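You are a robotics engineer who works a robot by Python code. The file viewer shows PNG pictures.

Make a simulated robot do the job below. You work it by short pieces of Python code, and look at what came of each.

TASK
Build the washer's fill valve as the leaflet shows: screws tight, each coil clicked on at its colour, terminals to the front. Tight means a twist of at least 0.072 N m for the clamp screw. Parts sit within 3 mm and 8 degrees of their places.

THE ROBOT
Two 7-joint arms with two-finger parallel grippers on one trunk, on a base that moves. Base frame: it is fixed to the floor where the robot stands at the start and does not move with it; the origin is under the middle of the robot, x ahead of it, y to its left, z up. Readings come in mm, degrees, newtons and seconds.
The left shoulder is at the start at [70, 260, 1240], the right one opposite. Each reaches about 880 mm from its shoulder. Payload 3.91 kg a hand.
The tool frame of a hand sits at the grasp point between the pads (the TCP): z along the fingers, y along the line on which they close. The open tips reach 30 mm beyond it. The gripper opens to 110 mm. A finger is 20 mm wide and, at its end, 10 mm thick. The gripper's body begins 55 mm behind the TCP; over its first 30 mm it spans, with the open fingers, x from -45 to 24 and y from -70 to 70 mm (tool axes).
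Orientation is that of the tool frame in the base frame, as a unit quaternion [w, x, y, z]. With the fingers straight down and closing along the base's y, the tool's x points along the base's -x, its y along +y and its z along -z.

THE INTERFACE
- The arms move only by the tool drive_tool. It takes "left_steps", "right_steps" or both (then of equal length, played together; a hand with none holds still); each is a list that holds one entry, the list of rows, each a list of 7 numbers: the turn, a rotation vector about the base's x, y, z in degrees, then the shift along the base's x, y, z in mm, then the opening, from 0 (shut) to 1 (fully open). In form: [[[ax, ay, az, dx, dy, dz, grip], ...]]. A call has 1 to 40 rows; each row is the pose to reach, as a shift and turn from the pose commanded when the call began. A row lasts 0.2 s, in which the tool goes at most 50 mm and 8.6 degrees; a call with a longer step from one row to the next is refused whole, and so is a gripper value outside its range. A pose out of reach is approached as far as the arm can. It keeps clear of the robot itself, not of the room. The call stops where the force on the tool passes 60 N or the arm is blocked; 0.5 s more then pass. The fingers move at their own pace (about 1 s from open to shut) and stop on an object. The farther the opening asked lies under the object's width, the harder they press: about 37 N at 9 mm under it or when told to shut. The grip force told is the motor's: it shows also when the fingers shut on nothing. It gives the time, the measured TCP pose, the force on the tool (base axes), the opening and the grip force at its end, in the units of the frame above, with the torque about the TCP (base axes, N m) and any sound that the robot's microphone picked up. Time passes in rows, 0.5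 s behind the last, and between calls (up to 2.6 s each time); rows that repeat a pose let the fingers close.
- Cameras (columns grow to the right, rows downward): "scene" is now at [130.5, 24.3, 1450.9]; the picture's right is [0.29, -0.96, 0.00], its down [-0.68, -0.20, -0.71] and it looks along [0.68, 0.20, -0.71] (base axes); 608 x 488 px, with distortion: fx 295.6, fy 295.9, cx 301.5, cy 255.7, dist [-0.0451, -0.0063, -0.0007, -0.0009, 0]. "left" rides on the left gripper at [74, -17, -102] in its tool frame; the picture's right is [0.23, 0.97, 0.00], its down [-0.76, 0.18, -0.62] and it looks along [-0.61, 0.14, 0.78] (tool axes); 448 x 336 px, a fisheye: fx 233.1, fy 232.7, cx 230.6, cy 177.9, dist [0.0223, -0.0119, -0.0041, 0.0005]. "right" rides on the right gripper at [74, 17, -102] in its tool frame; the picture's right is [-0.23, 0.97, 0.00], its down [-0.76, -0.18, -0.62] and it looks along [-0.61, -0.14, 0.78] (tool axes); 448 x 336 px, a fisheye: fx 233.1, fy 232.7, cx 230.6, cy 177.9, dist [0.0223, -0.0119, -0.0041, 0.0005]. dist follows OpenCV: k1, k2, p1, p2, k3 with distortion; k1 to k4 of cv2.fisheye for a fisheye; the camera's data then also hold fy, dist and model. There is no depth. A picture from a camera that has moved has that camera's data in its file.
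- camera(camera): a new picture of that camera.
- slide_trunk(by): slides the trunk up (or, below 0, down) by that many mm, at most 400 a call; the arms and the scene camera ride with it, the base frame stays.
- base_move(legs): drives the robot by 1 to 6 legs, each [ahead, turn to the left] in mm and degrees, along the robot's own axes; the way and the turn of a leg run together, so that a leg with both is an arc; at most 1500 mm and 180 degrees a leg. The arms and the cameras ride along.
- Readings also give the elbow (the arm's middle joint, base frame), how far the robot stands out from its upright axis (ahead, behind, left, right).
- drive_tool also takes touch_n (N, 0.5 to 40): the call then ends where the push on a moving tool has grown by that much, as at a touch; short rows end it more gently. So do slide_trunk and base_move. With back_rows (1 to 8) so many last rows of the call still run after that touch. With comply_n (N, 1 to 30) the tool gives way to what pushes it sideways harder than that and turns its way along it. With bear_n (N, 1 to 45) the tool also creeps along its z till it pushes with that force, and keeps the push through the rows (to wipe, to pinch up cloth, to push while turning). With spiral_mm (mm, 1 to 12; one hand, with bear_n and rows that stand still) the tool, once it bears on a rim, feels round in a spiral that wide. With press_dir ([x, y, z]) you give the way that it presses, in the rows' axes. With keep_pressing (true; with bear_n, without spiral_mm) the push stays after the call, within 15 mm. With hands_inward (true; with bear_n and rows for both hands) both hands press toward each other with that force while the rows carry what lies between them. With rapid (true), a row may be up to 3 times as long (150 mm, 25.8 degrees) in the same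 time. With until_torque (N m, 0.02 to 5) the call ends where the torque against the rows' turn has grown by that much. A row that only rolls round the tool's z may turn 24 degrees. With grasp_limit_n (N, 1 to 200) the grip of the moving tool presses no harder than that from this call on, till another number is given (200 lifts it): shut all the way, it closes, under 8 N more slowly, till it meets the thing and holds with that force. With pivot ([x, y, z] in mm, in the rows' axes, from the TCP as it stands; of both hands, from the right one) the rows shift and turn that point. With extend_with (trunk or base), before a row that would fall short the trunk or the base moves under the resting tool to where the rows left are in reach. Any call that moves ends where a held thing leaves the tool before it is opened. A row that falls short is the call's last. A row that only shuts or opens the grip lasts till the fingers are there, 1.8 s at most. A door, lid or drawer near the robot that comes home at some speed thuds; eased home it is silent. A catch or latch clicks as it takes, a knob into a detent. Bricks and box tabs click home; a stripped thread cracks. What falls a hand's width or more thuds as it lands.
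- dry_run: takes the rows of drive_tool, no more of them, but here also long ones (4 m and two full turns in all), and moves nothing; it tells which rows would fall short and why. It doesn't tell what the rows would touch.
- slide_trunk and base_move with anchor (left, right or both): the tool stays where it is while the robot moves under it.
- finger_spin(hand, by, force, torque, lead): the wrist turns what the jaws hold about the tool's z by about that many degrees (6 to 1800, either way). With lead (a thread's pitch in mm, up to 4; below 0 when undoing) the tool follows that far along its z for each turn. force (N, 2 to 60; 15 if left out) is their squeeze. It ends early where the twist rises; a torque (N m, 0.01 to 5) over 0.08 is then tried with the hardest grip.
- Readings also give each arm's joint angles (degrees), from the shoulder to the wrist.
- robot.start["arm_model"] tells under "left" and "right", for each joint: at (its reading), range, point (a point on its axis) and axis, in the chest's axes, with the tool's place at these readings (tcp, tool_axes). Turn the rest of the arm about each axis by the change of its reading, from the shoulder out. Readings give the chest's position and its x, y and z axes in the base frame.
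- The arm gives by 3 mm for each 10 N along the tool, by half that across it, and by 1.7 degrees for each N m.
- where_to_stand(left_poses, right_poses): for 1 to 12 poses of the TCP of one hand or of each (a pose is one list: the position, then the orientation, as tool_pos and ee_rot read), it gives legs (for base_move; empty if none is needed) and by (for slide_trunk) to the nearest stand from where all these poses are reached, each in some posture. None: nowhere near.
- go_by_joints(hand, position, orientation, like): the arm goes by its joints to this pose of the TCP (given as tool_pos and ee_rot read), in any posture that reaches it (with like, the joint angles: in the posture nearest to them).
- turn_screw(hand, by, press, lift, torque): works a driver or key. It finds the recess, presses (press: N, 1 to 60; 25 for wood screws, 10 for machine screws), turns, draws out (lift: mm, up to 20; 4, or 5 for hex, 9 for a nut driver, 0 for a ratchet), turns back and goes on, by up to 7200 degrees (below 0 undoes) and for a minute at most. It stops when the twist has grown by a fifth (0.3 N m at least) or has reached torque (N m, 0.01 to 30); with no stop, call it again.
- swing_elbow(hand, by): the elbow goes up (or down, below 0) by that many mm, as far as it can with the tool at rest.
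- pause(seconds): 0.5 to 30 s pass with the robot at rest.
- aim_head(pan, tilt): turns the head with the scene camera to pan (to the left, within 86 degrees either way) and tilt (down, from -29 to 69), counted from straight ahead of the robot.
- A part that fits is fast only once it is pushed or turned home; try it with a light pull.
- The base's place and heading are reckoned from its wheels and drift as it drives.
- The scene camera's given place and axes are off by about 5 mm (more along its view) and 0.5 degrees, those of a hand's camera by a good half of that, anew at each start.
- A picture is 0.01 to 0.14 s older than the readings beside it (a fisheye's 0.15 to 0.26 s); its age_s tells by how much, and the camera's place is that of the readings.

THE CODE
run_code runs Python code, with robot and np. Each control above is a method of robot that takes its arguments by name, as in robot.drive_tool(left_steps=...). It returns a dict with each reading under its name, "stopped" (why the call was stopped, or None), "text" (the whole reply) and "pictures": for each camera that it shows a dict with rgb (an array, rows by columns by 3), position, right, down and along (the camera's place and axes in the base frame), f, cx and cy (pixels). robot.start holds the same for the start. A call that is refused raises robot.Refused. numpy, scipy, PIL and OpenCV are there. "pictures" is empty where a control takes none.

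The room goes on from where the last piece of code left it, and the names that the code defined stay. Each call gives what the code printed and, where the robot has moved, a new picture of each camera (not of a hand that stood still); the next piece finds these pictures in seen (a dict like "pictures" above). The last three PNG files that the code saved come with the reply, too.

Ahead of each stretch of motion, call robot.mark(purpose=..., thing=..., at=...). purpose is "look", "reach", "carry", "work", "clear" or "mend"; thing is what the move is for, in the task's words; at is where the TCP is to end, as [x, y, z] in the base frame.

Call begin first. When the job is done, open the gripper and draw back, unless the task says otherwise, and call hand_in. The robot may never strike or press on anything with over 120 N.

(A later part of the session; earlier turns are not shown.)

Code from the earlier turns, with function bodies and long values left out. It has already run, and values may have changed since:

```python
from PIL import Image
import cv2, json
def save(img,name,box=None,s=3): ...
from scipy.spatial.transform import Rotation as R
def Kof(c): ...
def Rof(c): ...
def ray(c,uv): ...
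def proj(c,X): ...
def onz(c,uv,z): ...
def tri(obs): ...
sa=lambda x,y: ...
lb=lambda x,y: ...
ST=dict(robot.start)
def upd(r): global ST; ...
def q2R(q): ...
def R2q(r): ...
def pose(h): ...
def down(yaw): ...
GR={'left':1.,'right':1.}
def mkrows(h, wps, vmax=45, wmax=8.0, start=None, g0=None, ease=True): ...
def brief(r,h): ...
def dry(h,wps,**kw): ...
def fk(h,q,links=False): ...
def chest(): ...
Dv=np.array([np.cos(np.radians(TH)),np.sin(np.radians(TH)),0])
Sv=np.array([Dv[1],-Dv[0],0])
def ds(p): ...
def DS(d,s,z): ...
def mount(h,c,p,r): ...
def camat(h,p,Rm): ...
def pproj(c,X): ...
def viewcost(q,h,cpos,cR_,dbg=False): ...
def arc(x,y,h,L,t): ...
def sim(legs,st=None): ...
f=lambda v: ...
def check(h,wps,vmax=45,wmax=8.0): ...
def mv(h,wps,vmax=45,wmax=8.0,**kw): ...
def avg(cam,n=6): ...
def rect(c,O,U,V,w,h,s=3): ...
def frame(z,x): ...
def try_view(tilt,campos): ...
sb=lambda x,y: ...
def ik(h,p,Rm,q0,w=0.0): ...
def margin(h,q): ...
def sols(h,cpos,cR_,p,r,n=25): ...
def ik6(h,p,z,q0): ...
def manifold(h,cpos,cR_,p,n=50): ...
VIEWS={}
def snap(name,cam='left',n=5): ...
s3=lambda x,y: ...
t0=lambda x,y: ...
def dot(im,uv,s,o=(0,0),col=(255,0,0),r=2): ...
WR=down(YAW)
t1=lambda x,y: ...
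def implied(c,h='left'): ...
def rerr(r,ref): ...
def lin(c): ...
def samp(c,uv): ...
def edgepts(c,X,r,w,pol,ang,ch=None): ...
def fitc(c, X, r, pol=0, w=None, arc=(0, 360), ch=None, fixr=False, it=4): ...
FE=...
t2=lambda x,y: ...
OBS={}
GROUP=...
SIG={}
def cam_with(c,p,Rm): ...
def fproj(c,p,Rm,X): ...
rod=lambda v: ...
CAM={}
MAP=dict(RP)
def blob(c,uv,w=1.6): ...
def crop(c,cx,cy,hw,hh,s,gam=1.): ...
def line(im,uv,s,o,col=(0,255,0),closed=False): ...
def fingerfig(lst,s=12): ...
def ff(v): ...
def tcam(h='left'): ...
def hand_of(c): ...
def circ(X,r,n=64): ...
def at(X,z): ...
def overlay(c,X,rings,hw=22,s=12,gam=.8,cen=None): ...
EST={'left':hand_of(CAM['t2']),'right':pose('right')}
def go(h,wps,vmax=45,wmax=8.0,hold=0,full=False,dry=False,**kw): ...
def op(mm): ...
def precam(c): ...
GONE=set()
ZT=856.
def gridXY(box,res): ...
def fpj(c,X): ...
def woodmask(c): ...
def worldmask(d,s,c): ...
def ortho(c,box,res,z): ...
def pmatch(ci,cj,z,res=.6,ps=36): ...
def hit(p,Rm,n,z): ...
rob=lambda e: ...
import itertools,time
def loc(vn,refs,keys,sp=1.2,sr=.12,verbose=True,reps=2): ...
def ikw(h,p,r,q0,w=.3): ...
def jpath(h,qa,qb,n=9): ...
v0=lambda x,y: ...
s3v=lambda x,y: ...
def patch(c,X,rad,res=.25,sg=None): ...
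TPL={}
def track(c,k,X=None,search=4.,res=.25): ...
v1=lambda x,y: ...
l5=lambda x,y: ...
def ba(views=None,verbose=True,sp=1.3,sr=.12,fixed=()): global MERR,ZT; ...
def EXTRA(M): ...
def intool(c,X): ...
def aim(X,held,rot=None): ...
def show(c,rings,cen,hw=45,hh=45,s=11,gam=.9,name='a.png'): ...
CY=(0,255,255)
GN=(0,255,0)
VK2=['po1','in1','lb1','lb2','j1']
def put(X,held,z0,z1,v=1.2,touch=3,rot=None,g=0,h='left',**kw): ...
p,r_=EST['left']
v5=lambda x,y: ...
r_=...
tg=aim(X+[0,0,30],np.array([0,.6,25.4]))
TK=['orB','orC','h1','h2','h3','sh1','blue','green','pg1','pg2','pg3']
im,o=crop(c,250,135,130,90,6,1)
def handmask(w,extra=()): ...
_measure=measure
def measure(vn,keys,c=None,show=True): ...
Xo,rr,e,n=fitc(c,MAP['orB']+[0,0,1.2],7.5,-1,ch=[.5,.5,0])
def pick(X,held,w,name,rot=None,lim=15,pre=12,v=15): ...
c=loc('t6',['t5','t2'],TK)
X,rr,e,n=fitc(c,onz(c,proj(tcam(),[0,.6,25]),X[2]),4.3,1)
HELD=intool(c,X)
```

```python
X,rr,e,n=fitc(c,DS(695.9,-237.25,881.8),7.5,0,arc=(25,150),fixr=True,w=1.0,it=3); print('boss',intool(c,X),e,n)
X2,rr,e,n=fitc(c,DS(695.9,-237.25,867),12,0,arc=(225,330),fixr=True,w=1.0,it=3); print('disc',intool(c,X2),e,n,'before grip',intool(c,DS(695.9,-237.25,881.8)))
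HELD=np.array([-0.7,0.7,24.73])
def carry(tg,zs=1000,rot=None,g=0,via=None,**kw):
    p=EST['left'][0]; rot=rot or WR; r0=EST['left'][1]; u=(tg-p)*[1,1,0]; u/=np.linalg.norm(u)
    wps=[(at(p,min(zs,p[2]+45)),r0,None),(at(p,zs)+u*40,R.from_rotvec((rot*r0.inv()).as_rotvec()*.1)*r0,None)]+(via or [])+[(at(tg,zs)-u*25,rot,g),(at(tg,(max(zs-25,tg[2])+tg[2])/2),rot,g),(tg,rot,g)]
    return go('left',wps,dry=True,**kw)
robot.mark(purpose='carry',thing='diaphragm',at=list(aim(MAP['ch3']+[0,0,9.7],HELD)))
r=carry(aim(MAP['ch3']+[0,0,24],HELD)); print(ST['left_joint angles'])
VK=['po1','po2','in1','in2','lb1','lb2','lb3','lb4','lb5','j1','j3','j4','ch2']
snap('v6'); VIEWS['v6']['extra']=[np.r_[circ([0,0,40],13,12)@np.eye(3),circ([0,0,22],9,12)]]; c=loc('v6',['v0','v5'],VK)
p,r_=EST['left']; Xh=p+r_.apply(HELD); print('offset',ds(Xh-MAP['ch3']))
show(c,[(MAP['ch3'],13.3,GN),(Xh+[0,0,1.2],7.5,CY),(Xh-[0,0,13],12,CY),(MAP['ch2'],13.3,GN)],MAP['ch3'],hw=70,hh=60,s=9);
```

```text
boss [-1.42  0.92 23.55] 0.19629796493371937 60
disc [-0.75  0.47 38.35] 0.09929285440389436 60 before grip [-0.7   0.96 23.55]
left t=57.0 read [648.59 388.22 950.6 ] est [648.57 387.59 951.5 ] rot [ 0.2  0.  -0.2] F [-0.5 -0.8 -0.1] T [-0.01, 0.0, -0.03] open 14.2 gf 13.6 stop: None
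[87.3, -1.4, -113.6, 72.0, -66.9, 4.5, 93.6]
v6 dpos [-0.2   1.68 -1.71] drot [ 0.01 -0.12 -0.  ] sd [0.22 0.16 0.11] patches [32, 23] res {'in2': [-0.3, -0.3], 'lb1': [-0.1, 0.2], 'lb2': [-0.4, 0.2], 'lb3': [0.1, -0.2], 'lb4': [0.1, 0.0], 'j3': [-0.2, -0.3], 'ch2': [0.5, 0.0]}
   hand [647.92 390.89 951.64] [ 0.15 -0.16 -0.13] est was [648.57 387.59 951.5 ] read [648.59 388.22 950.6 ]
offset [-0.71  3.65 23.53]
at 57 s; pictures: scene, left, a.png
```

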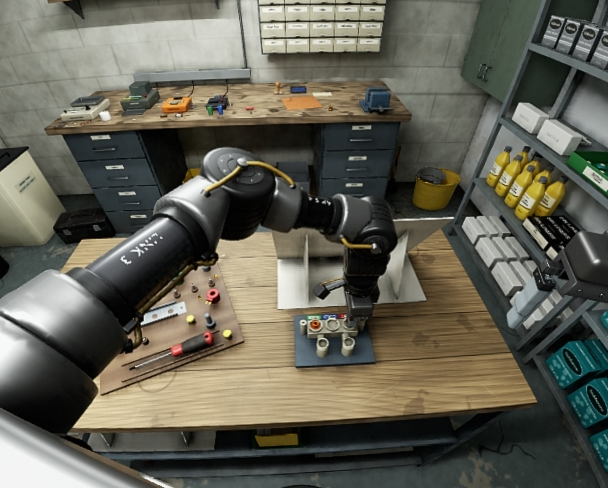

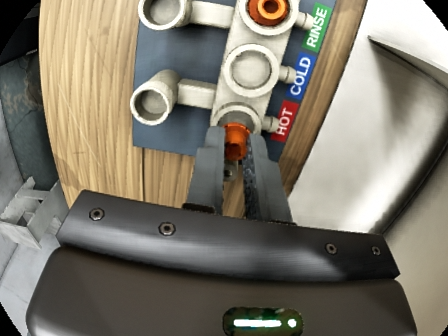

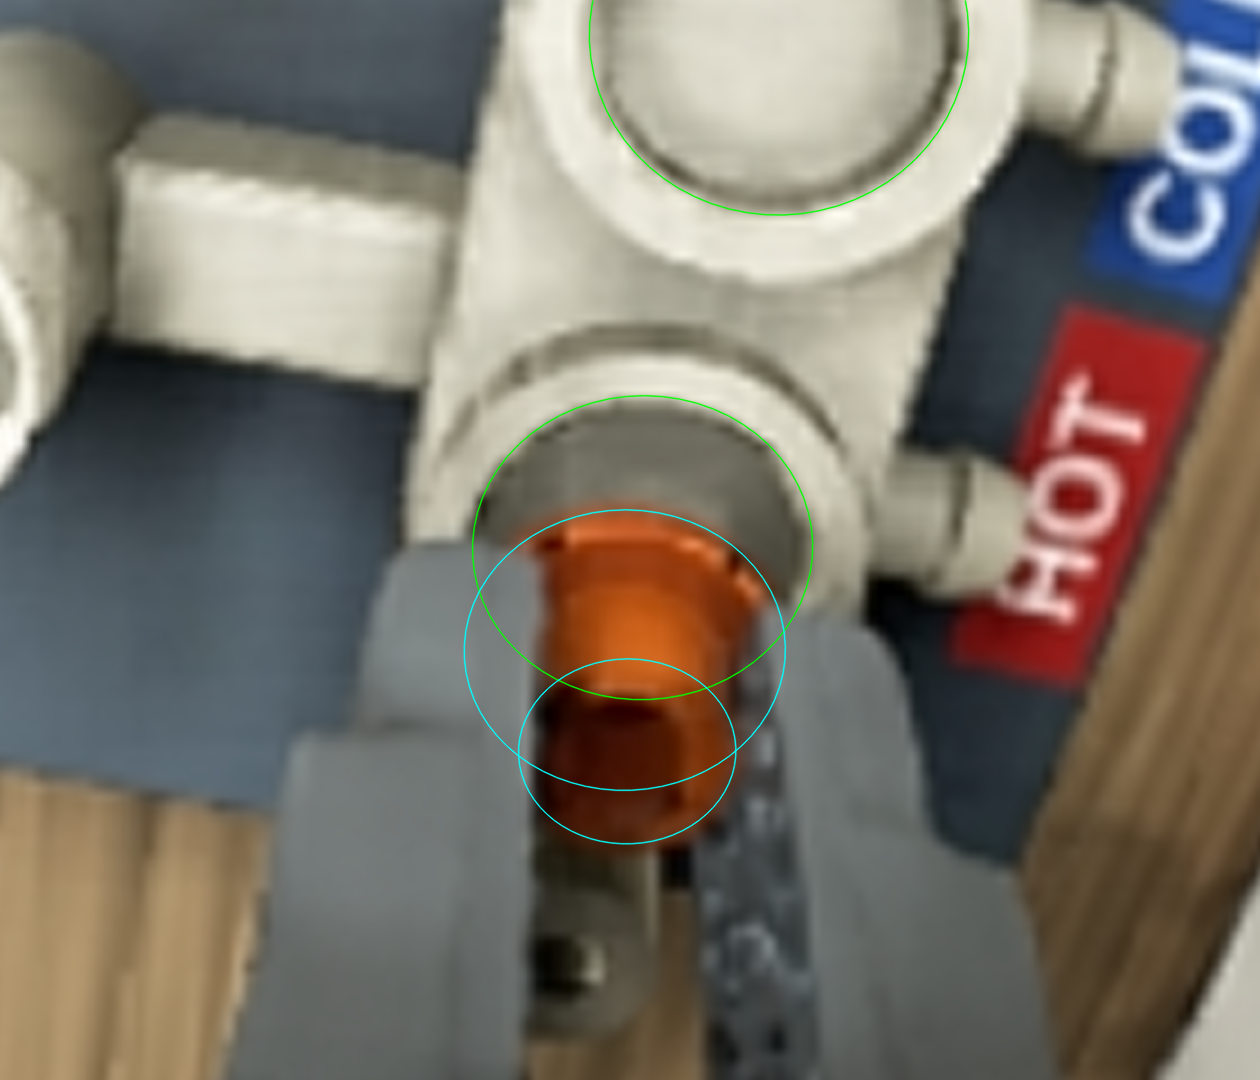

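```python
c=CAM['v6']; X,rr,e,n=fitc(c,MAP['ch3'],13.2,1,arc=(175,365)); print(ds(X-MAP['ch3']),rr,e); OBS['v6','ch3']=proj(c,X)
for k in('ch1','ch2','ch3'): FE[k]=(13.2,1)
t_=time.time(); ba(views=['S3','t0','t1','t2','t3','t5','v0','v1','v2','v5','v6','L5']); print(time.time()-t_)
print(ZT,{k:ds(MAP[k]).round(2).tolist() for k in('orB','h1','ch1','ch2','ch3','po1','po2','in1','in2','lb1')})
EST['left']=hand_of(CAM['v6']); p,r_=EST['left']; print('offset',ds(p+r_.apply(HELD)-MAP['ch3']))
r=put(MAP['ch3'],HELD,18,6,v=2,touch=6)
snap('v7'); c=loc('v7',['v5','v6'],VK)
p,r_=EST['left']; Xh=p+r_.apply(HELD); print('offset',ds(Xh-MAP['ch3']))
show(c,[(MAP['ch3'],13.2,GN),(Xh+[0,0,1.2],7.5,CY)],MAP['ch3']);
```

```text
[-0.25  0.28  0.  ] 13.279625605525991 0.2072126409236077
S3 dpos [ 5.   -1.62 -9.31] drot [ 0.32 -0.19 -0.19] rms 0.20 [('j2', -0.7, -0.1)]
t0 dpos [-0.16 -0.48 -0.82] drot [-0.03  0.06  0.12] rms 0.11 []
t1 dpos [-0.87  0.12  0.17] drot [-0.09 -0.17 -0.07] rms 0.20 [('c1', -0.5, 0.8)]
t2 dpos [ 1.77 -0.76  2.49] drot [0.02 0.1  0.02] rms 0.19 [('c1', 0.4, -0.8)]
t3 dpos [-1.13  0.08  0.47] drot [0.07 0.01 0.02] rms 0.10 []
t5 dpos [ 0.46 -0.41 -0.15] drot [ 0.    0.02 -0.02] rms 0.06 []
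v0 dpos [-0.65  1.1   1.09] drot [ 0.05 -0.04 -0.02] rms 0.22 [('j2', -0.4, -0.7)]
v1 dpos [ 0.77 -0.04  1.34] drot [ 0.06 -0.05 -0.06] rms 0.10 []
v2 dpos [ 0.05 -0.5   1.66] drot [-0.09  0.04  0.02] rms 0.33 [('j2', 0.9, 0.5)]
v5 dpos [-0.38 -0.19 -2.32] drot [-0.01  0.04  0.02] rms 0.15 [('j2', -0.6, 0.2)]
v6 dpos [-0.19  1.2  -1.28] drot [ 0.  -0.1 -0. ] rms 0.15 []
L5 dpos [-3.38 -0.11 -2.03] drot [-0.13  0.14 -0.3 ] rms 0.16 []
mount [-1.93 -0.51  1.87 -0.09  0.01  0.06] ZT 856.74 {'ch': (903.79, 0.86), 'co': (893.09, 0.87), 'in': (919.56, 0.77), 'jig': (871.12, 0.81), 'or': (880.79, 0.8), 'pg': (871.44, 0.95), 'pl': (868.05, 0.81), 'po': (918.39, 0.79), 'tray': (863.28, 1.16), 'tu': (914.26, 3.71), 'ye': (887.52, 19.64)}
3.6694164276123047
856.7395622156142 {'orB': [738.51, -253.44, 880.79], 'h1': [701.74, -163.82, 868.05], 'ch1': [648.94, 303.42, 903.79], 'ch2': [649.07, 345.42, 903.79], 'ch3': [649.23, 387.48, 903.79], 'po1': [648.95, 273.29, 918.39], 'po2': [649.55, 417.37, 918.39], 'in1': [591.08, 315.45, 919.56], 'in2': [591.3, 375.63, 919.56], 'lb1': [692.53, 293.44, 871.12]}
offset [-0.61  3.55 23.56]
left t=59.3 read [648.47 385.23 941.  ] est [648.47 385.23 941.  ] rot [ 0.2  0.  -0.2] F [ 0.9  1.4 -0.7] T [-0.03, 0.0, -0.03] open 14.2 gf 13.9 stop: stopped in row 9 (left hand): the force on the tool changed by as much as was asked; the commanded pose now lies on the row's line, as far along as the tool got
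    stopped in row 9 (left hand): the force on the tool changed by as much as was asked; the commanded pose now lies on the row's line, as far along as the tool got
v7 dpos [-1.75 -0.07 -0.96] drot [-0.02 -0.12  0.01] sd [0.19 0.13 0.1 ] patches [21, 29] res {'in2': [-0.3, -0.3], 'lb1': [0.1, 0.0], 'lb2': [-0.3, 0.1], 'lb3': [0.0, -0.1], 'lb4': [0.1, -0.0], 'j3': [-0.5, -0.1], 'ch2': [0.1, 0.2]}
   hand [649.21 386.17 941.47] [ 0.11 -0.06 -0.09] est was [648.47 385.23 941.  ] read [648.47 385.23 941.  ]
offset [ 0.66 -0.66 12.95]
at 59 s; pictures: scene, left, a.png
```

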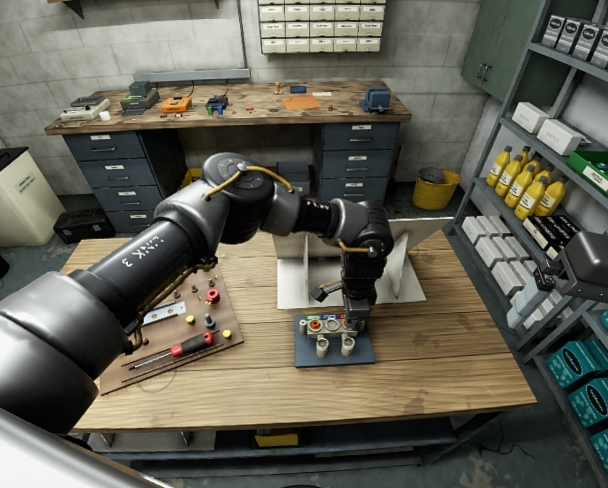

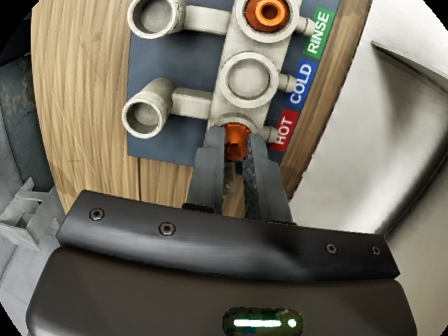

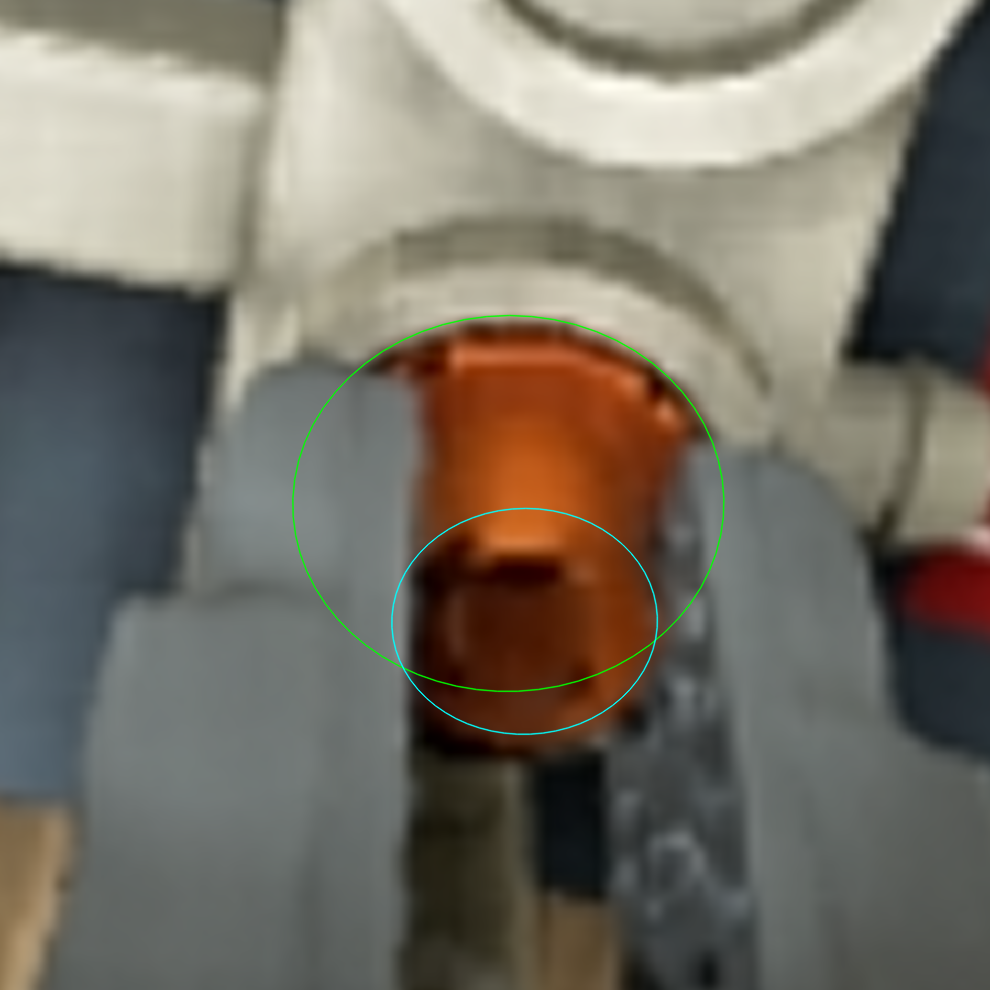

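```python
ims=[]
for vn in('t6','v6','v7','v4'):
    c=VIEWS[vn]; im,o=crop(c,236,140,17,26,11,.7); tc=tcam()
    for X,rr in[([-.7,.7,23.5],7.5),([-.7,.7,38.3],12)]:
        a=np.linspace(0,2*np.pi,64); line(im,proj(tc,np.array(X)+rr*np.c_[np.cos(a),np.sin(a),0*a]),11,o,CY)
    ims.append(im)
Image.fromarray(np.hstack(ims)).save('a.png')
```

```text
at 59 s; pictures: a.png
```

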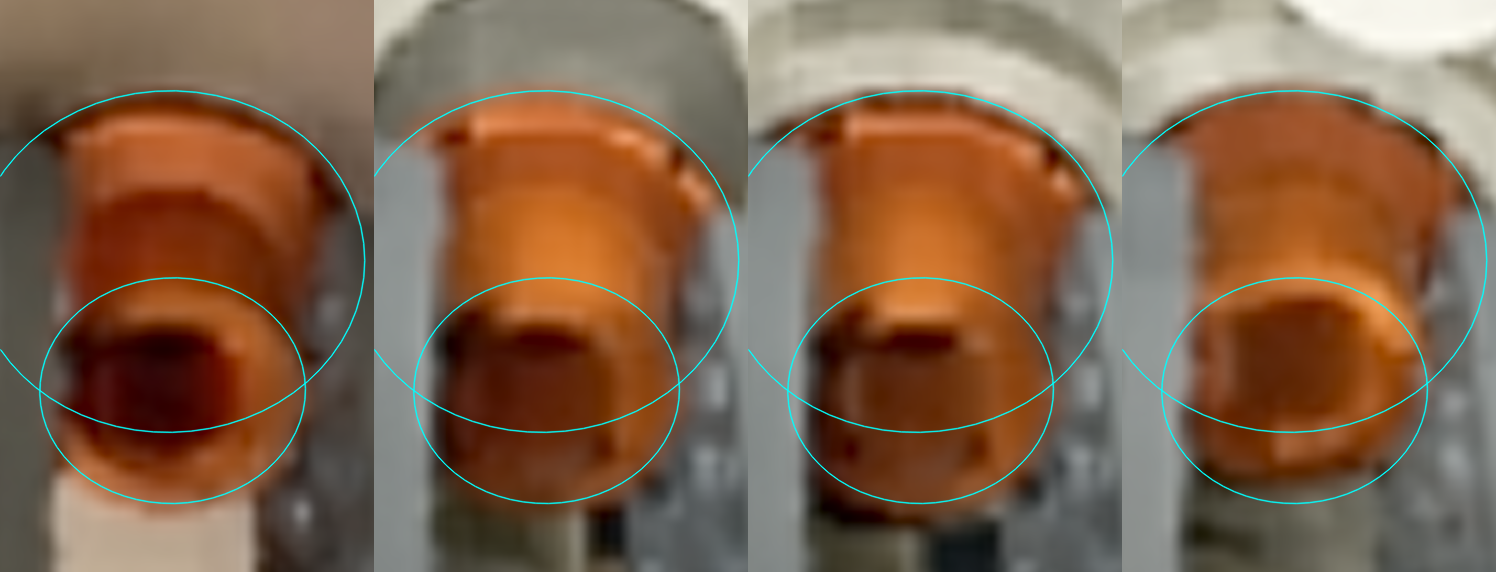

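```python
def nudge(dd,dsv,dz,v=1.2,touch=6,g=0,up=0.3,h='left',**kw):
    p,r_=EST[h]; a=p+dd*Dv+dsv*Sv
    return go(h,[(a+[0,0,up],r_,g),(a+[0,0,dz],r_,g)],vmax=v,touch_n=touch,**kw)
r=nudge(-.4,.3,-7,touch=7)
snap('v8'); c=loc('v8',['v5','v6'],VK)
p,r_=EST['left']; Xh=p+r_.apply(HELD); print('offset',ds(Xh-MAP['ch3']))
show(c,[(MAP['ch3'],13.2,GN),(Xh+[0,0,1.2],7.5,CY)],MAP['ch3']);
```

```text
left t=61.1 read [649.32 384.29 939.8 ] est [649.32 384.29 939.8 ] rot [ 0.2  0.  -0.2] F [-0.4  1.6  1.2] T [-0.05, -0.05, 0.03] open 14.2 gf 14.2 stop: stopped in row 6 (left hand): the force on the tool changed by as much as was asked; the commanded pose now lies on the row's line, as far along as the tool got
    stopped in row 6 (left hand): the force on the tool changed by as much as was asked; the commanded pose now lies on the row's line, as far along as the tool got
v8 dpos [-0.6   1.01 -0.16] drot [-0.01 -0.01  0.05] sd [0.19 0.13 0.1 ] patches [21, 29] res {'in2': [-0.2, -0.2], 'lb1': [0.1, 0.0], 'lb2': [-0.2, 0.1], 'lb3': [-0.0, -0.1], 'lb4': [0.1, 0.0], 'j3': [-0.4, -0.1], 'ch2': [0.1, 0.1]}
   hand [648.5  386.25 941.35] [ 0.05 -0.07 -0.12] est was [649.32 384.29 939.8 ] read [649.32 384.29 939.8 ]
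offset [-0.06 -0.55 12.83]
at 61 s; pictures: scene, a.png
```

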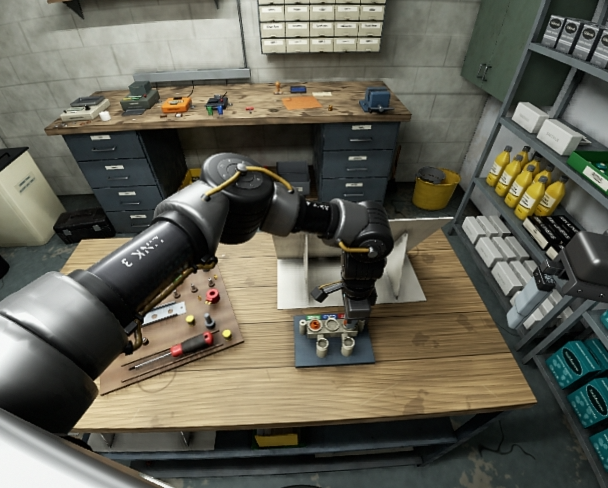

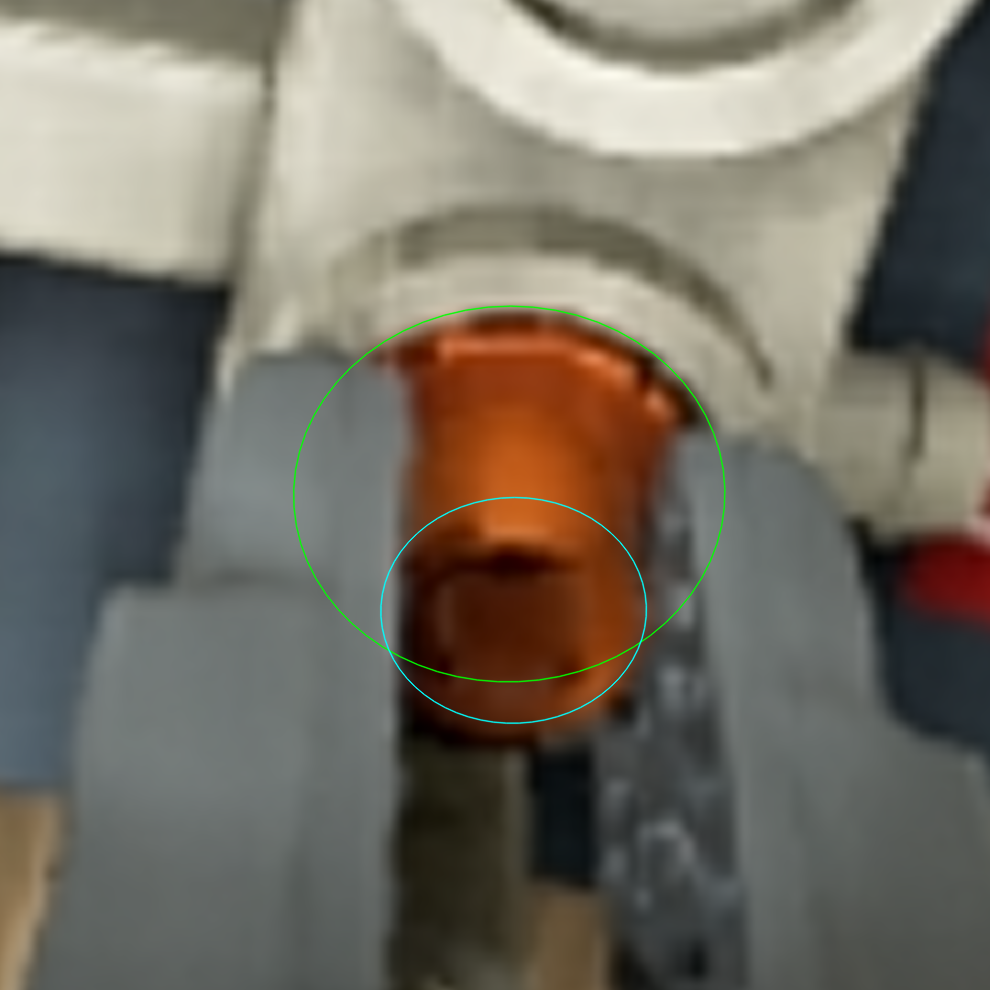

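```python
r=nudge(0.1,.8,-7,touch=7)
snap('v9'); c=loc('v9',['v5','v6'],VK)
p,r_=EST['left']; Xh=p+r_.apply(HELD); print('offset',ds(Xh-MAP['ch3']))
show(c,[(MAP['ch3'],13.2,GN),(Xh+[0,0,1.2],7.5,CY)],MAP['ch3']);
```

```text
left t=63.2 read [647.71 385.23 938.3 ] est [647.71 385.23 938.3 ] rot [ 0.1  0.2 -0.1] F [-0.2 -0.5 -0.1] T [-0.03, -0.01, 0.01] open 14.2 gf 13.7 stop: stopped in row 8 (left hand): the force on the tool changed by as much as was asked; the commanded pose now lies on the row's line, as far along as the tool got
    stopped in row 8 (left hand): the force on the tool changed by as much as was asked; the commanded pose now lies on the row's line, as far along as the tool got
v9 dpos [-0.84  1.84  0.35] drot [-0.03 -0.14  0.06] sd [0.19 0.12 0.1 ] patches [23, 30] res {'in2': [-0.2, -0.0], 'lb1': [-0.0, 0.1], 'lb3': [-0.1, -0.0], 'lb4': [0.0, -0.0], 'j3': [-0.6, -0.3], 'ch2': [0.0, 0.2]}
   hand [648.98 386.68 938.8 ] [ 0.02 -0.03 -0.01] est was [647.71 385.23 938.3 ] read [647.71 385.23 938.3 ]
offset [ 0.44 -0.11 10.28]
at 63 s; pictures: scene, a.png
```

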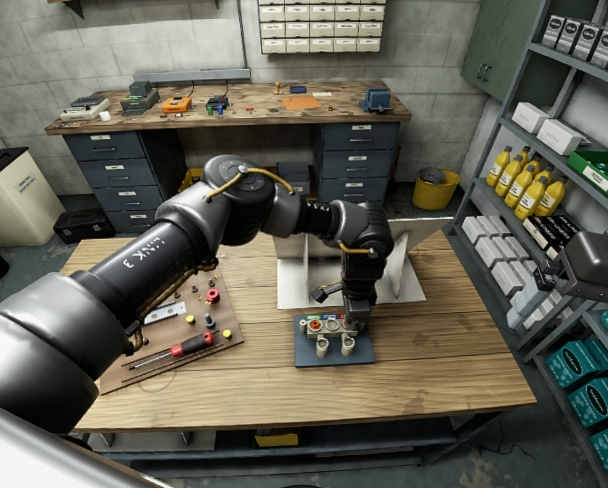

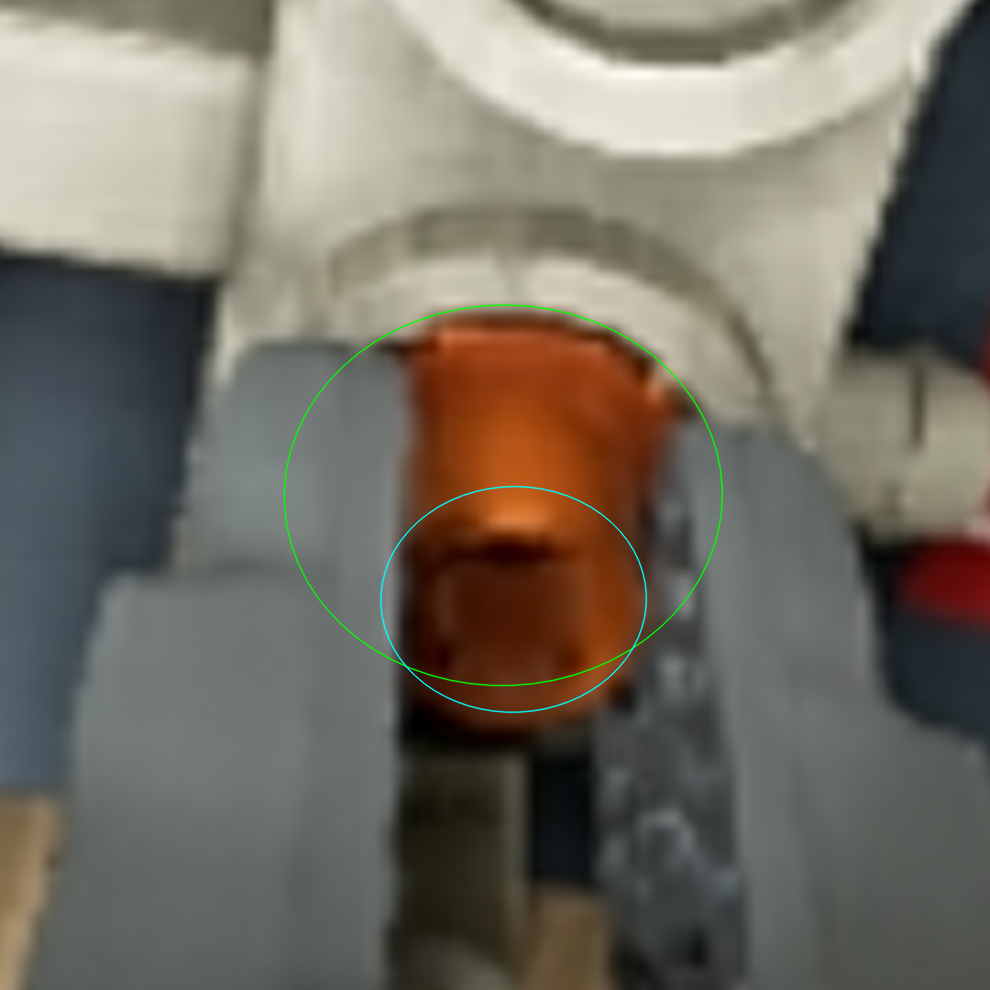

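```python
def release(w,thing,up=25,then=None,w2=None,v=25):
    p,r_=EST['left']; wps=[(p,r_,op(w)),(p+[0,0,up],r_,op(w))]+(then or [])
    robot.mark(purpose='clear',thing=thing,at=list(wps[-1][0])); return go('left',wps,vmax=v)
r=release(24,'diaphragm',then=[(DS(649,345,985),WR,op(70))],v=30)
snap('v10'); c=loc('v10',['v5','v6'],VK)
for k in('ch1','ch3'):
    for z in(10.5,11.5): X,rr,e,n=fitc(c,MAP[k]+[0,0,z],7.5,0,arc=(-20,200)); print(k,z,ds(X-MAP[k]),round(rr,2),round(e,2),n)
im,o=crop(c,240,115,90,90,7,1); Image.fromarray(im).save('a.png'); print(o)
```

```text
left t=64.8 read [648.33 344.93 985.7 ] est [648.73 344.97 985.28] rot [-0.1  0.5 -0.3] F [-1.2  0.  -0.5] T [-0.01, -0.01, 0.05] open 70.4 gf 0.1 stop: None
v10 dpos [-2.6   1.09 -1.83] drot [-0.15  0.04 -0.06] sd [0.18 0.12 0.06] patches [29, 28] res {'po1': [0.1, -0.2], 'po2': [0.2, -0.1], 'in1': [-0.3, -0.1], 'lb1': [-0.1, 0.1], 'lb2': [-0.0, 0.2], 'lb3': [-0.1, 0.1], 'lb4': [-0.1, 0.0], 'lb5': [-0.0, 0.0], 'j4': [0.8, -0.7], 'ch2': [0.0, 0.1]}
   hand [648.17 346.2  984.47] [-0.23  0.37 -0.1 ] est was [648.73 344.97 985.28] read [648.33 344.93 985.7 ]
ch1 10.5 [ 0.01 -0.42 10.5 ] 7.64 0.08 60
ch1 11.5 [-0.11 -0.6  11.5 ] 7.6 0.08 60
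ch3 10.5 [ 0.57 -0.1  10.5 ] 7.71 0.29 60
ch3 11.5 [ 0.45 -0.77 11.5 ] 7.67 0.29 60
(150, 25)
at 65 s; pictures: scene, left, a.png
```

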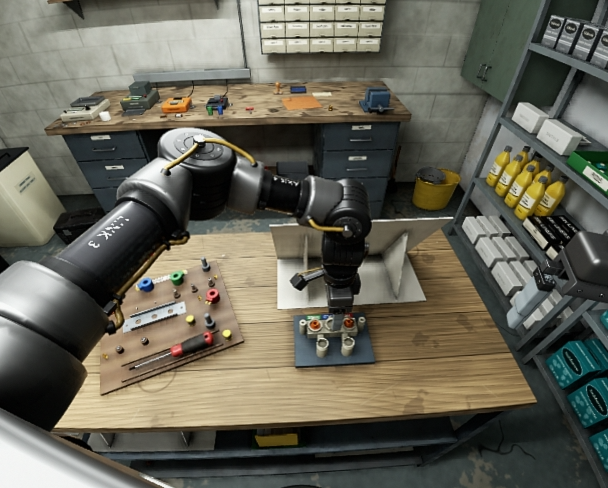

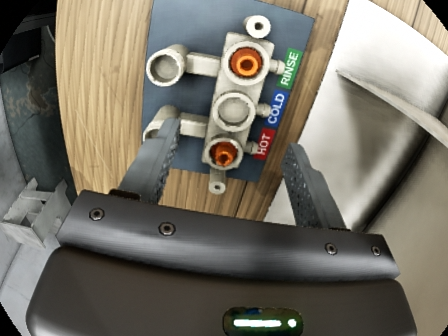

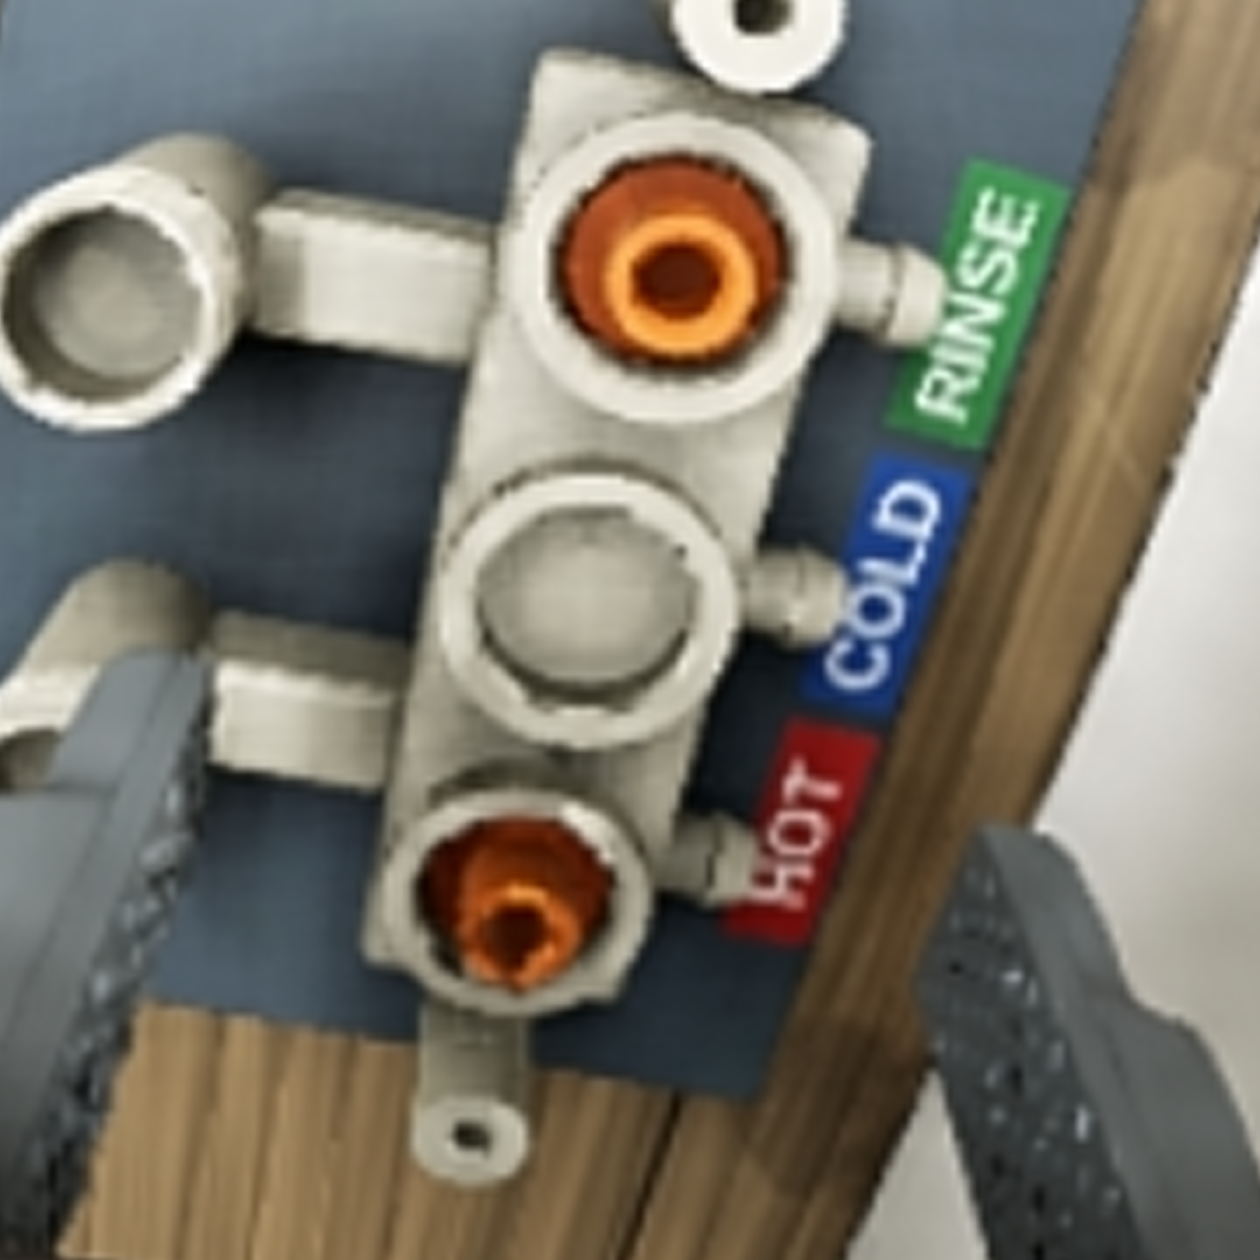

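```python
def approach(tg,w,rot=None,zs=1000,**kw):
    p=EST['left'][0]; rot=rot or WR; u=(tg-p)*[1,1,0]; u/=np.linalg.norm(u)
    return go('left',[(at(tg,zs)-u*45,rot,op(w)),(at(tg,(zs+2*tg[2])/3),rot,op(w)),(tg,rot,op(w))],dry=True,**kw)
GY=0.8
X=MAP['orB']; H0=np.array([0,GY,24.8]); robot.mark(purpose='reach',thing='diaphragm',at=list(aim(X,H0)))
r=approach(aim(X+[0,0,28],H0),28); print(ST['left_joint angles'])
snap('t7'); c=loc('t7',['t1','t5'],TK)
Xo,rr,e,n=fitc(c,MAP['orB']+[0,0,1.2],7.5,-1,ch=[.5,.5,0]); print('outer',ds(Xo),rr,e,n,ds(MAP['orB'])); XB=Xo-[0,0,1.2]
im,o=crop(c,240,135,140,90,5.5,1); Image.fromarray(im).save('b.png'); print(o)
assert e<.3 and np.linalg.norm(XB-MAP['orB'])<1.5
r=pick(XB,H0,26,'diaphragm',lim=25)
snap('t8'); GONE.add('orB'); c=loc('t8',['t5','t7'],TK)
X,rr,e,n=fitc(c,Xo,7.5,0,arc=(25,150),fixr=True,w=1.0,it=3); print('boss',intool(c,X),e,n)
X2,rr,e,n=fitc(c,at(Xo,867),12,0,arc=(225,330),fixr=True,w=1.0,it=3); print('disc',intool(c,X2),e,n,'before grip',intool(c,Xo))
show(c,[(Xo,7.5,CY),(at(Xo,867),12,CY)],Xo);
```

```text
left t=68.5 read [ 737.5  -255.62  932.6 ] est [ 737.63 -254.31  933.2 ] rot [ 0.1 -0.3 -0.2] F [-0.8  0.4 -0.3] T [0.0, 0.03, 0.01] open 27.5 gf 0.1 stop: None
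[90.4, 69.7, -126.3, 69.7, -56.3, 11.9, 22.3]
t7 dpos [0.2  0.15 0.74] drot [ 0.02 -0.15 -0.01] sd [0.06 0.11 0.03] patches [52, 85] res {'orB': [0.0, -0.1], 'pg2': [0.6, 0.7]}
   hand [ 738.28 -255.89  934.34] [ 0.03 -0.53 -0.19] est was [ 737.63 -254.31  933.2 ] read [ 737.5  -255.62  932.6 ]
outer [ 738.51 -253.49  881.99] 7.437105567992533 0.18735609598358333 51 [ 738.51 -253.44  880.79]
(100, 45)
left t=70.5 read [ 736.83 -253.08  904.4 ] est [ 737.62 -253.45  905.47] rot [ 0.1  0.4 -0.1] F [-0.2  0.2 -0.1] T [0.0, 0.0, 0.02] open 13.7 gf 21.9 stop: None
t8 dpos [ 0.23 -0.16 -1.1 ] drot [-0.01 -0.01  0.06] sd [0.07 0.16 0.02] patches [62, 72] res {'sh1': [-0.3, -0.0]}
   hand [ 737.76 -253.71  905.03] [0.04 0.31 0.03] est was [ 737.62 -253.45  905.47] read [ 736.83 -253.08  904.4 ]
boss [-0.62  0.67 23.04] 0.15298004194632475 60
disc [-0.32  0.43 38.03] 0.0769525403770647 60 before grip [-0.24  0.62 23.04]
at 71 s; pictures: scene, left, b.png, a.png
```

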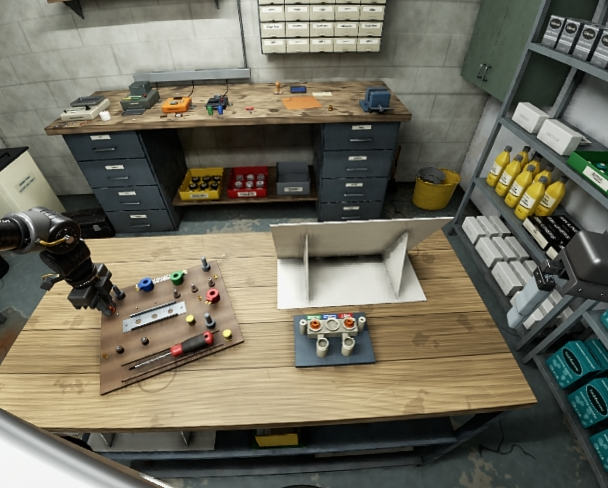

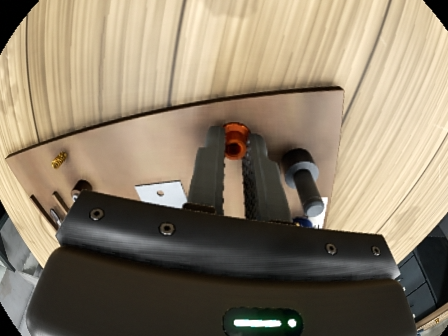

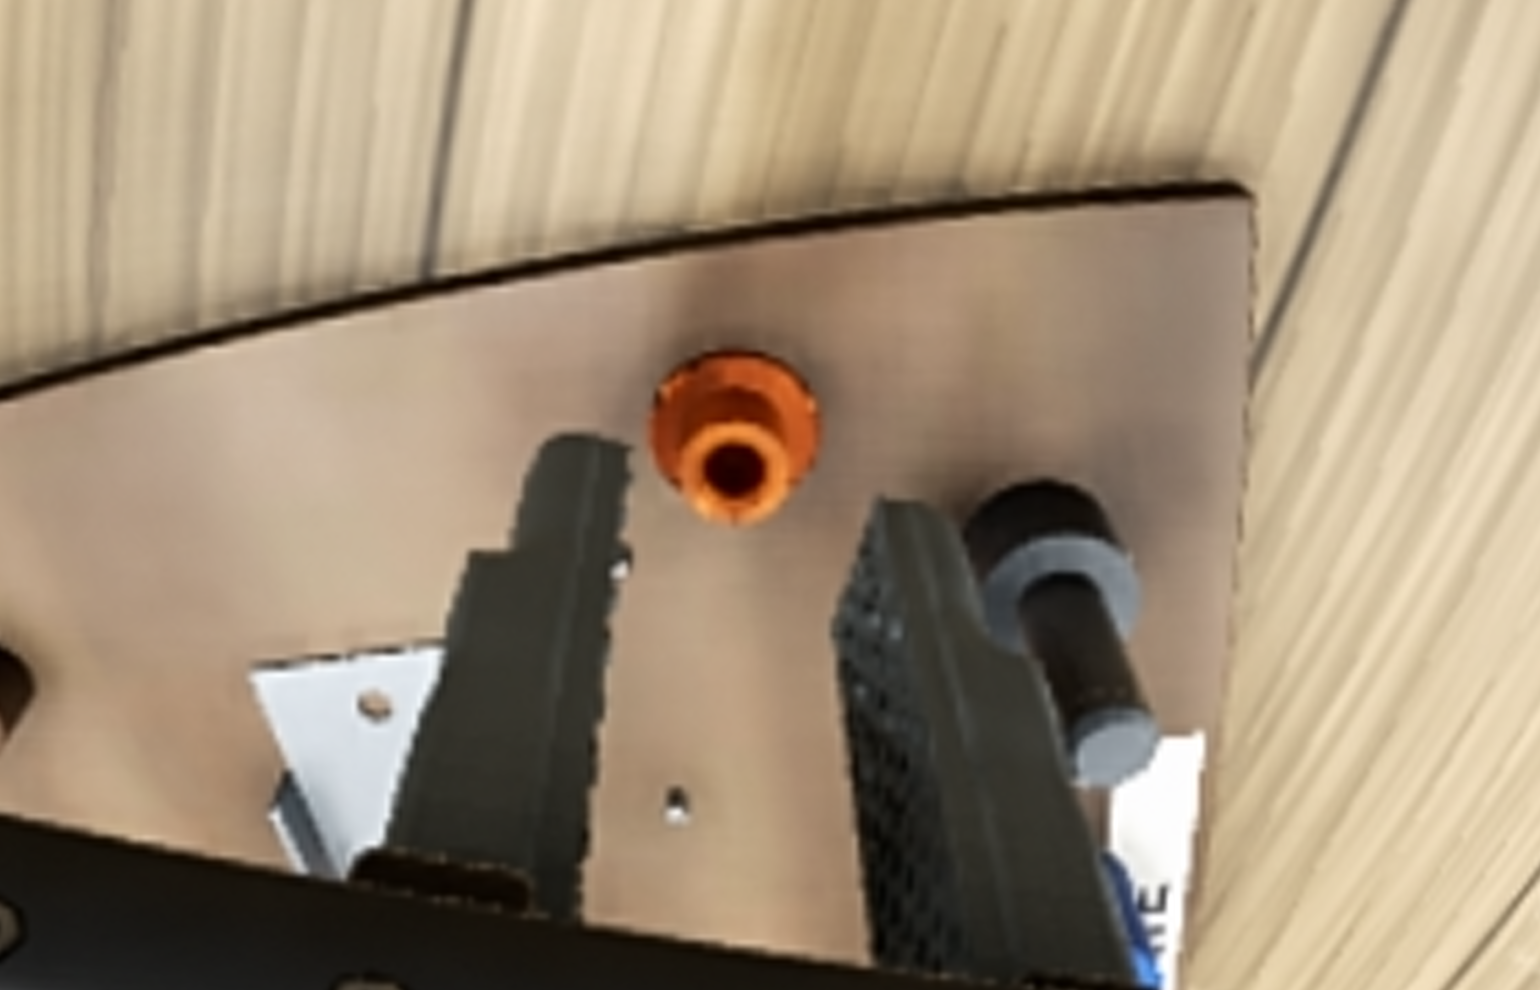

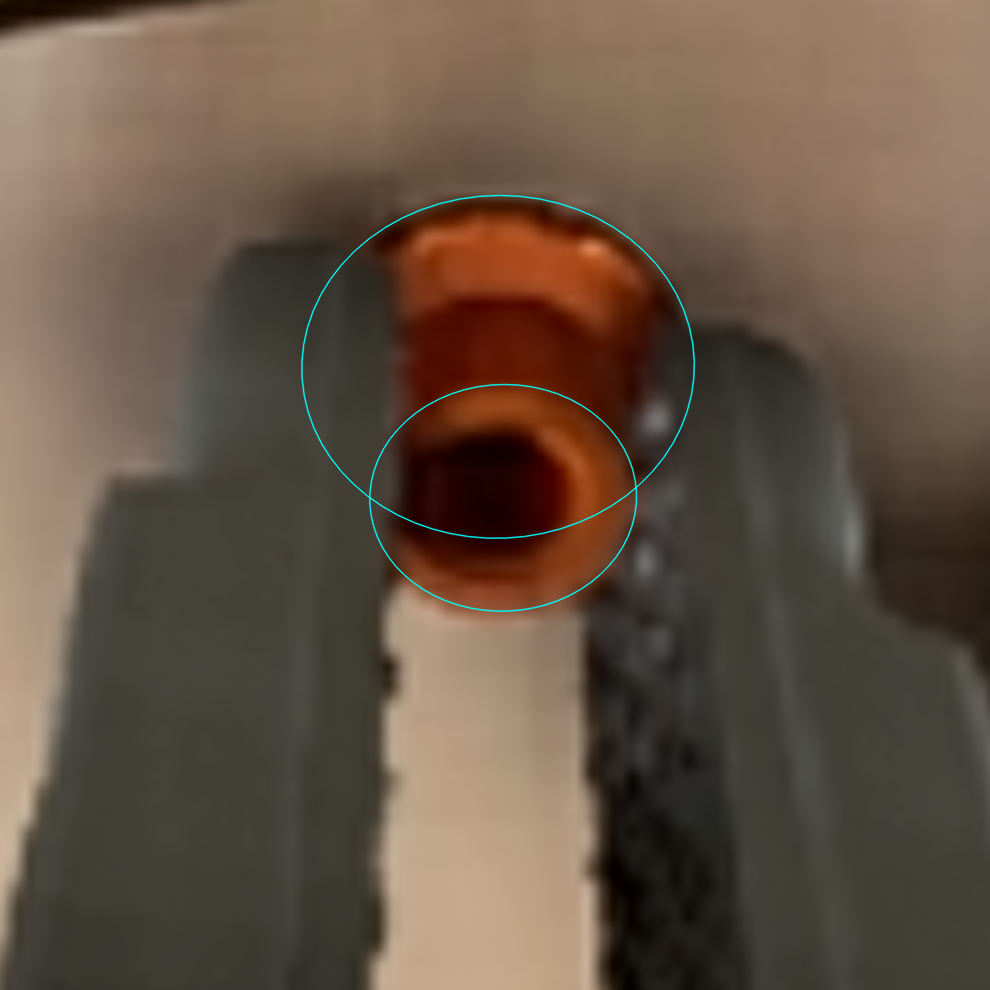

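```python
GY=0.6; HELD=np.array([-0.3,0.55,24.25])
def settle(tg,rot,g): return [(tg+[0,0,dz],rot,g) for dz in(7,3.5,1.5,.5,0)]
def carry(tg,zs=1000,rot=None,g=0,via=None,**kw):
    p=EST['left'][0]; rot=rot or WR; r0=EST['left'][1]; u=(tg-p)*[1,1,0]; u/=np.linalg.norm(u)
    wps=[(at(p,min(zs,p[2]+45)),r0,None),(at(p,zs)+u*40,R.from_rotvec((rot*r0.inv()).as_rotvec()*.1)*r0,None)]+(via or [])+[(at(tg,zs)-u*25,rot,g),(at(tg,(max(zs-25,tg[2]+16)+tg[2]+16)/2)-u*4,rot,g)]+settle(tg,rot,g)
    return go('left',wps,dry=True,ease=False,**kw)
def approach(tg,w,rot=None,zs=1000,**kw):
    p=EST['left'][0]; rot=rot or WR; u=(tg-p)*[1,1,0]; u/=np.linalg.norm(u)
    return go('left',[(at(tg,zs)-u*45,rot,op(w)),(at(tg,(zs+tg[2]+10)/2)-u*10,rot,op(w)),(tg+[0,0,16],rot,op(w))]+settle(tg,rot,op(w)),dry=True,ease=False,**kw)
_mk=mkrows
def go(h,wps,vmax=45,wmax=8.0,hold=0,full=False,dry=False,ease=True,**kw):
    rows=mkrows(h,wps,vmax,wmax,start=EST[h],ease=ease); rows+=[rows[-1]]*hold
    if dry:
        t=robot.dry_run(**{h+'_steps':[rows]})['text']
        if 'every row is in reach' not in t: print('NOT MOVED:',t); raise RuntimeError('reach')
    r=upd(robot.drive_tool(**{h+'_steps':[rows]},**kw)); GR[h]=rows[-1][6]
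    p0,r0=EST[h]; pp=p0+rows[-1][3:6]; pr=R.from_rotvec(np.radians(rows[-1][:3]))*r0; pm,rm=pose(h)
    w=1. if (r['stopped'] or np.linalg.norm(pp-pm)>7) else 0.
    EST[h]=(pp+(pm-pp)*w,R.from_rotvec((rm*pr.inv()).as_rotvec()*w)*pr)
    print(h,'t=%.1f'%r['time'],'read',ds(pm),'est',ds(EST[h][0]),'rot',rerr(rm,WR).round(1),'F',ds(np.array(r[h+'_force'])).round(1),'T',r[h+'_ft_torque'],'open',r[h+'_opening'],'gf',r[h+'_grip_force'],'stop:',(r['stopped'] or '')[:75])
    ex=[l for l in r['text'].split('\n') if not l.startswith(('time','left_','right_','trunk travel','robot x','stands out','chest','head pan','left joints allow','right joints allow','stopped in row'))]
    if ex: print('   ',' | '.join(ex))
    if full: print(r['text'])
    return r
robot.mark(purpose='carry',thing='diaphragm',at=list(aim(MAP['ch2']+[0,0,9.7],HELD)))
r=carry(aim(MAP['ch2']+[0,0,22]-1.5*Sv,HELD))
VK=['po1','po2','in1','in2','lb1','lb2','lb3','lb4','lb5','j1','j3']
snap('v11'); c=loc('v11',['v10','v5','v6'],VK)
p,r_=EST['left']; Xh=p+r_.apply(HELD); print('offset',ds(Xh-MAP['ch2']))
X,rr,e,n=fitc(c,MAP['ch2'],13.2,1,arc=(185,355)); print('seat fit',ds(X-MAP['ch2']),rr,e)
show(c,[(MAP['ch2'],13.2,GN),(Xh+[0,0,1.2],7.5,CY),(Xh-[0,0,13.8],12,CY)],MAP['ch2']);
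```

```text
left t=74.8 read [648.65 344.2  949.3 ] est [648.52 343.62 950.04] rot [ 0.1 -0.1  0. ] F [ 0.7 -0.1  0. ] T [-0.02, 0.0, 0.05] open 13.7 gf 21.6 stop: 
v11 dpos [-0.19 -0.63  0.1 ] drot [-0.05  0.08  0.04] sd [0.14 0.12 0.1 ] patches [27, 28, 22] res {'po1': [0.1, -0.2], 'in1': [-0.2, -0.1], 'in2': [0.2, 0.0], 'lb1': [-0.1, 0.0], 'lb2': [0.0, 0.2], 'lb3': [-0.1, 0.1], 'lb5': [-0.1, 0.0], 'j3': [-0.2, 0.2]}
   hand [648.27 344.16 951.59] [ 0.06 -0.08  0.18] est was [648.52 343.62 950.04] read [648.65 344.2  949.3 ]
offset [-0.28 -1.   23.55]
seat fit [0.17 0.83 0.  ] 13.907345322135795 0.14517361602194842
at 75 s; pictures: scene, left, a.png
```

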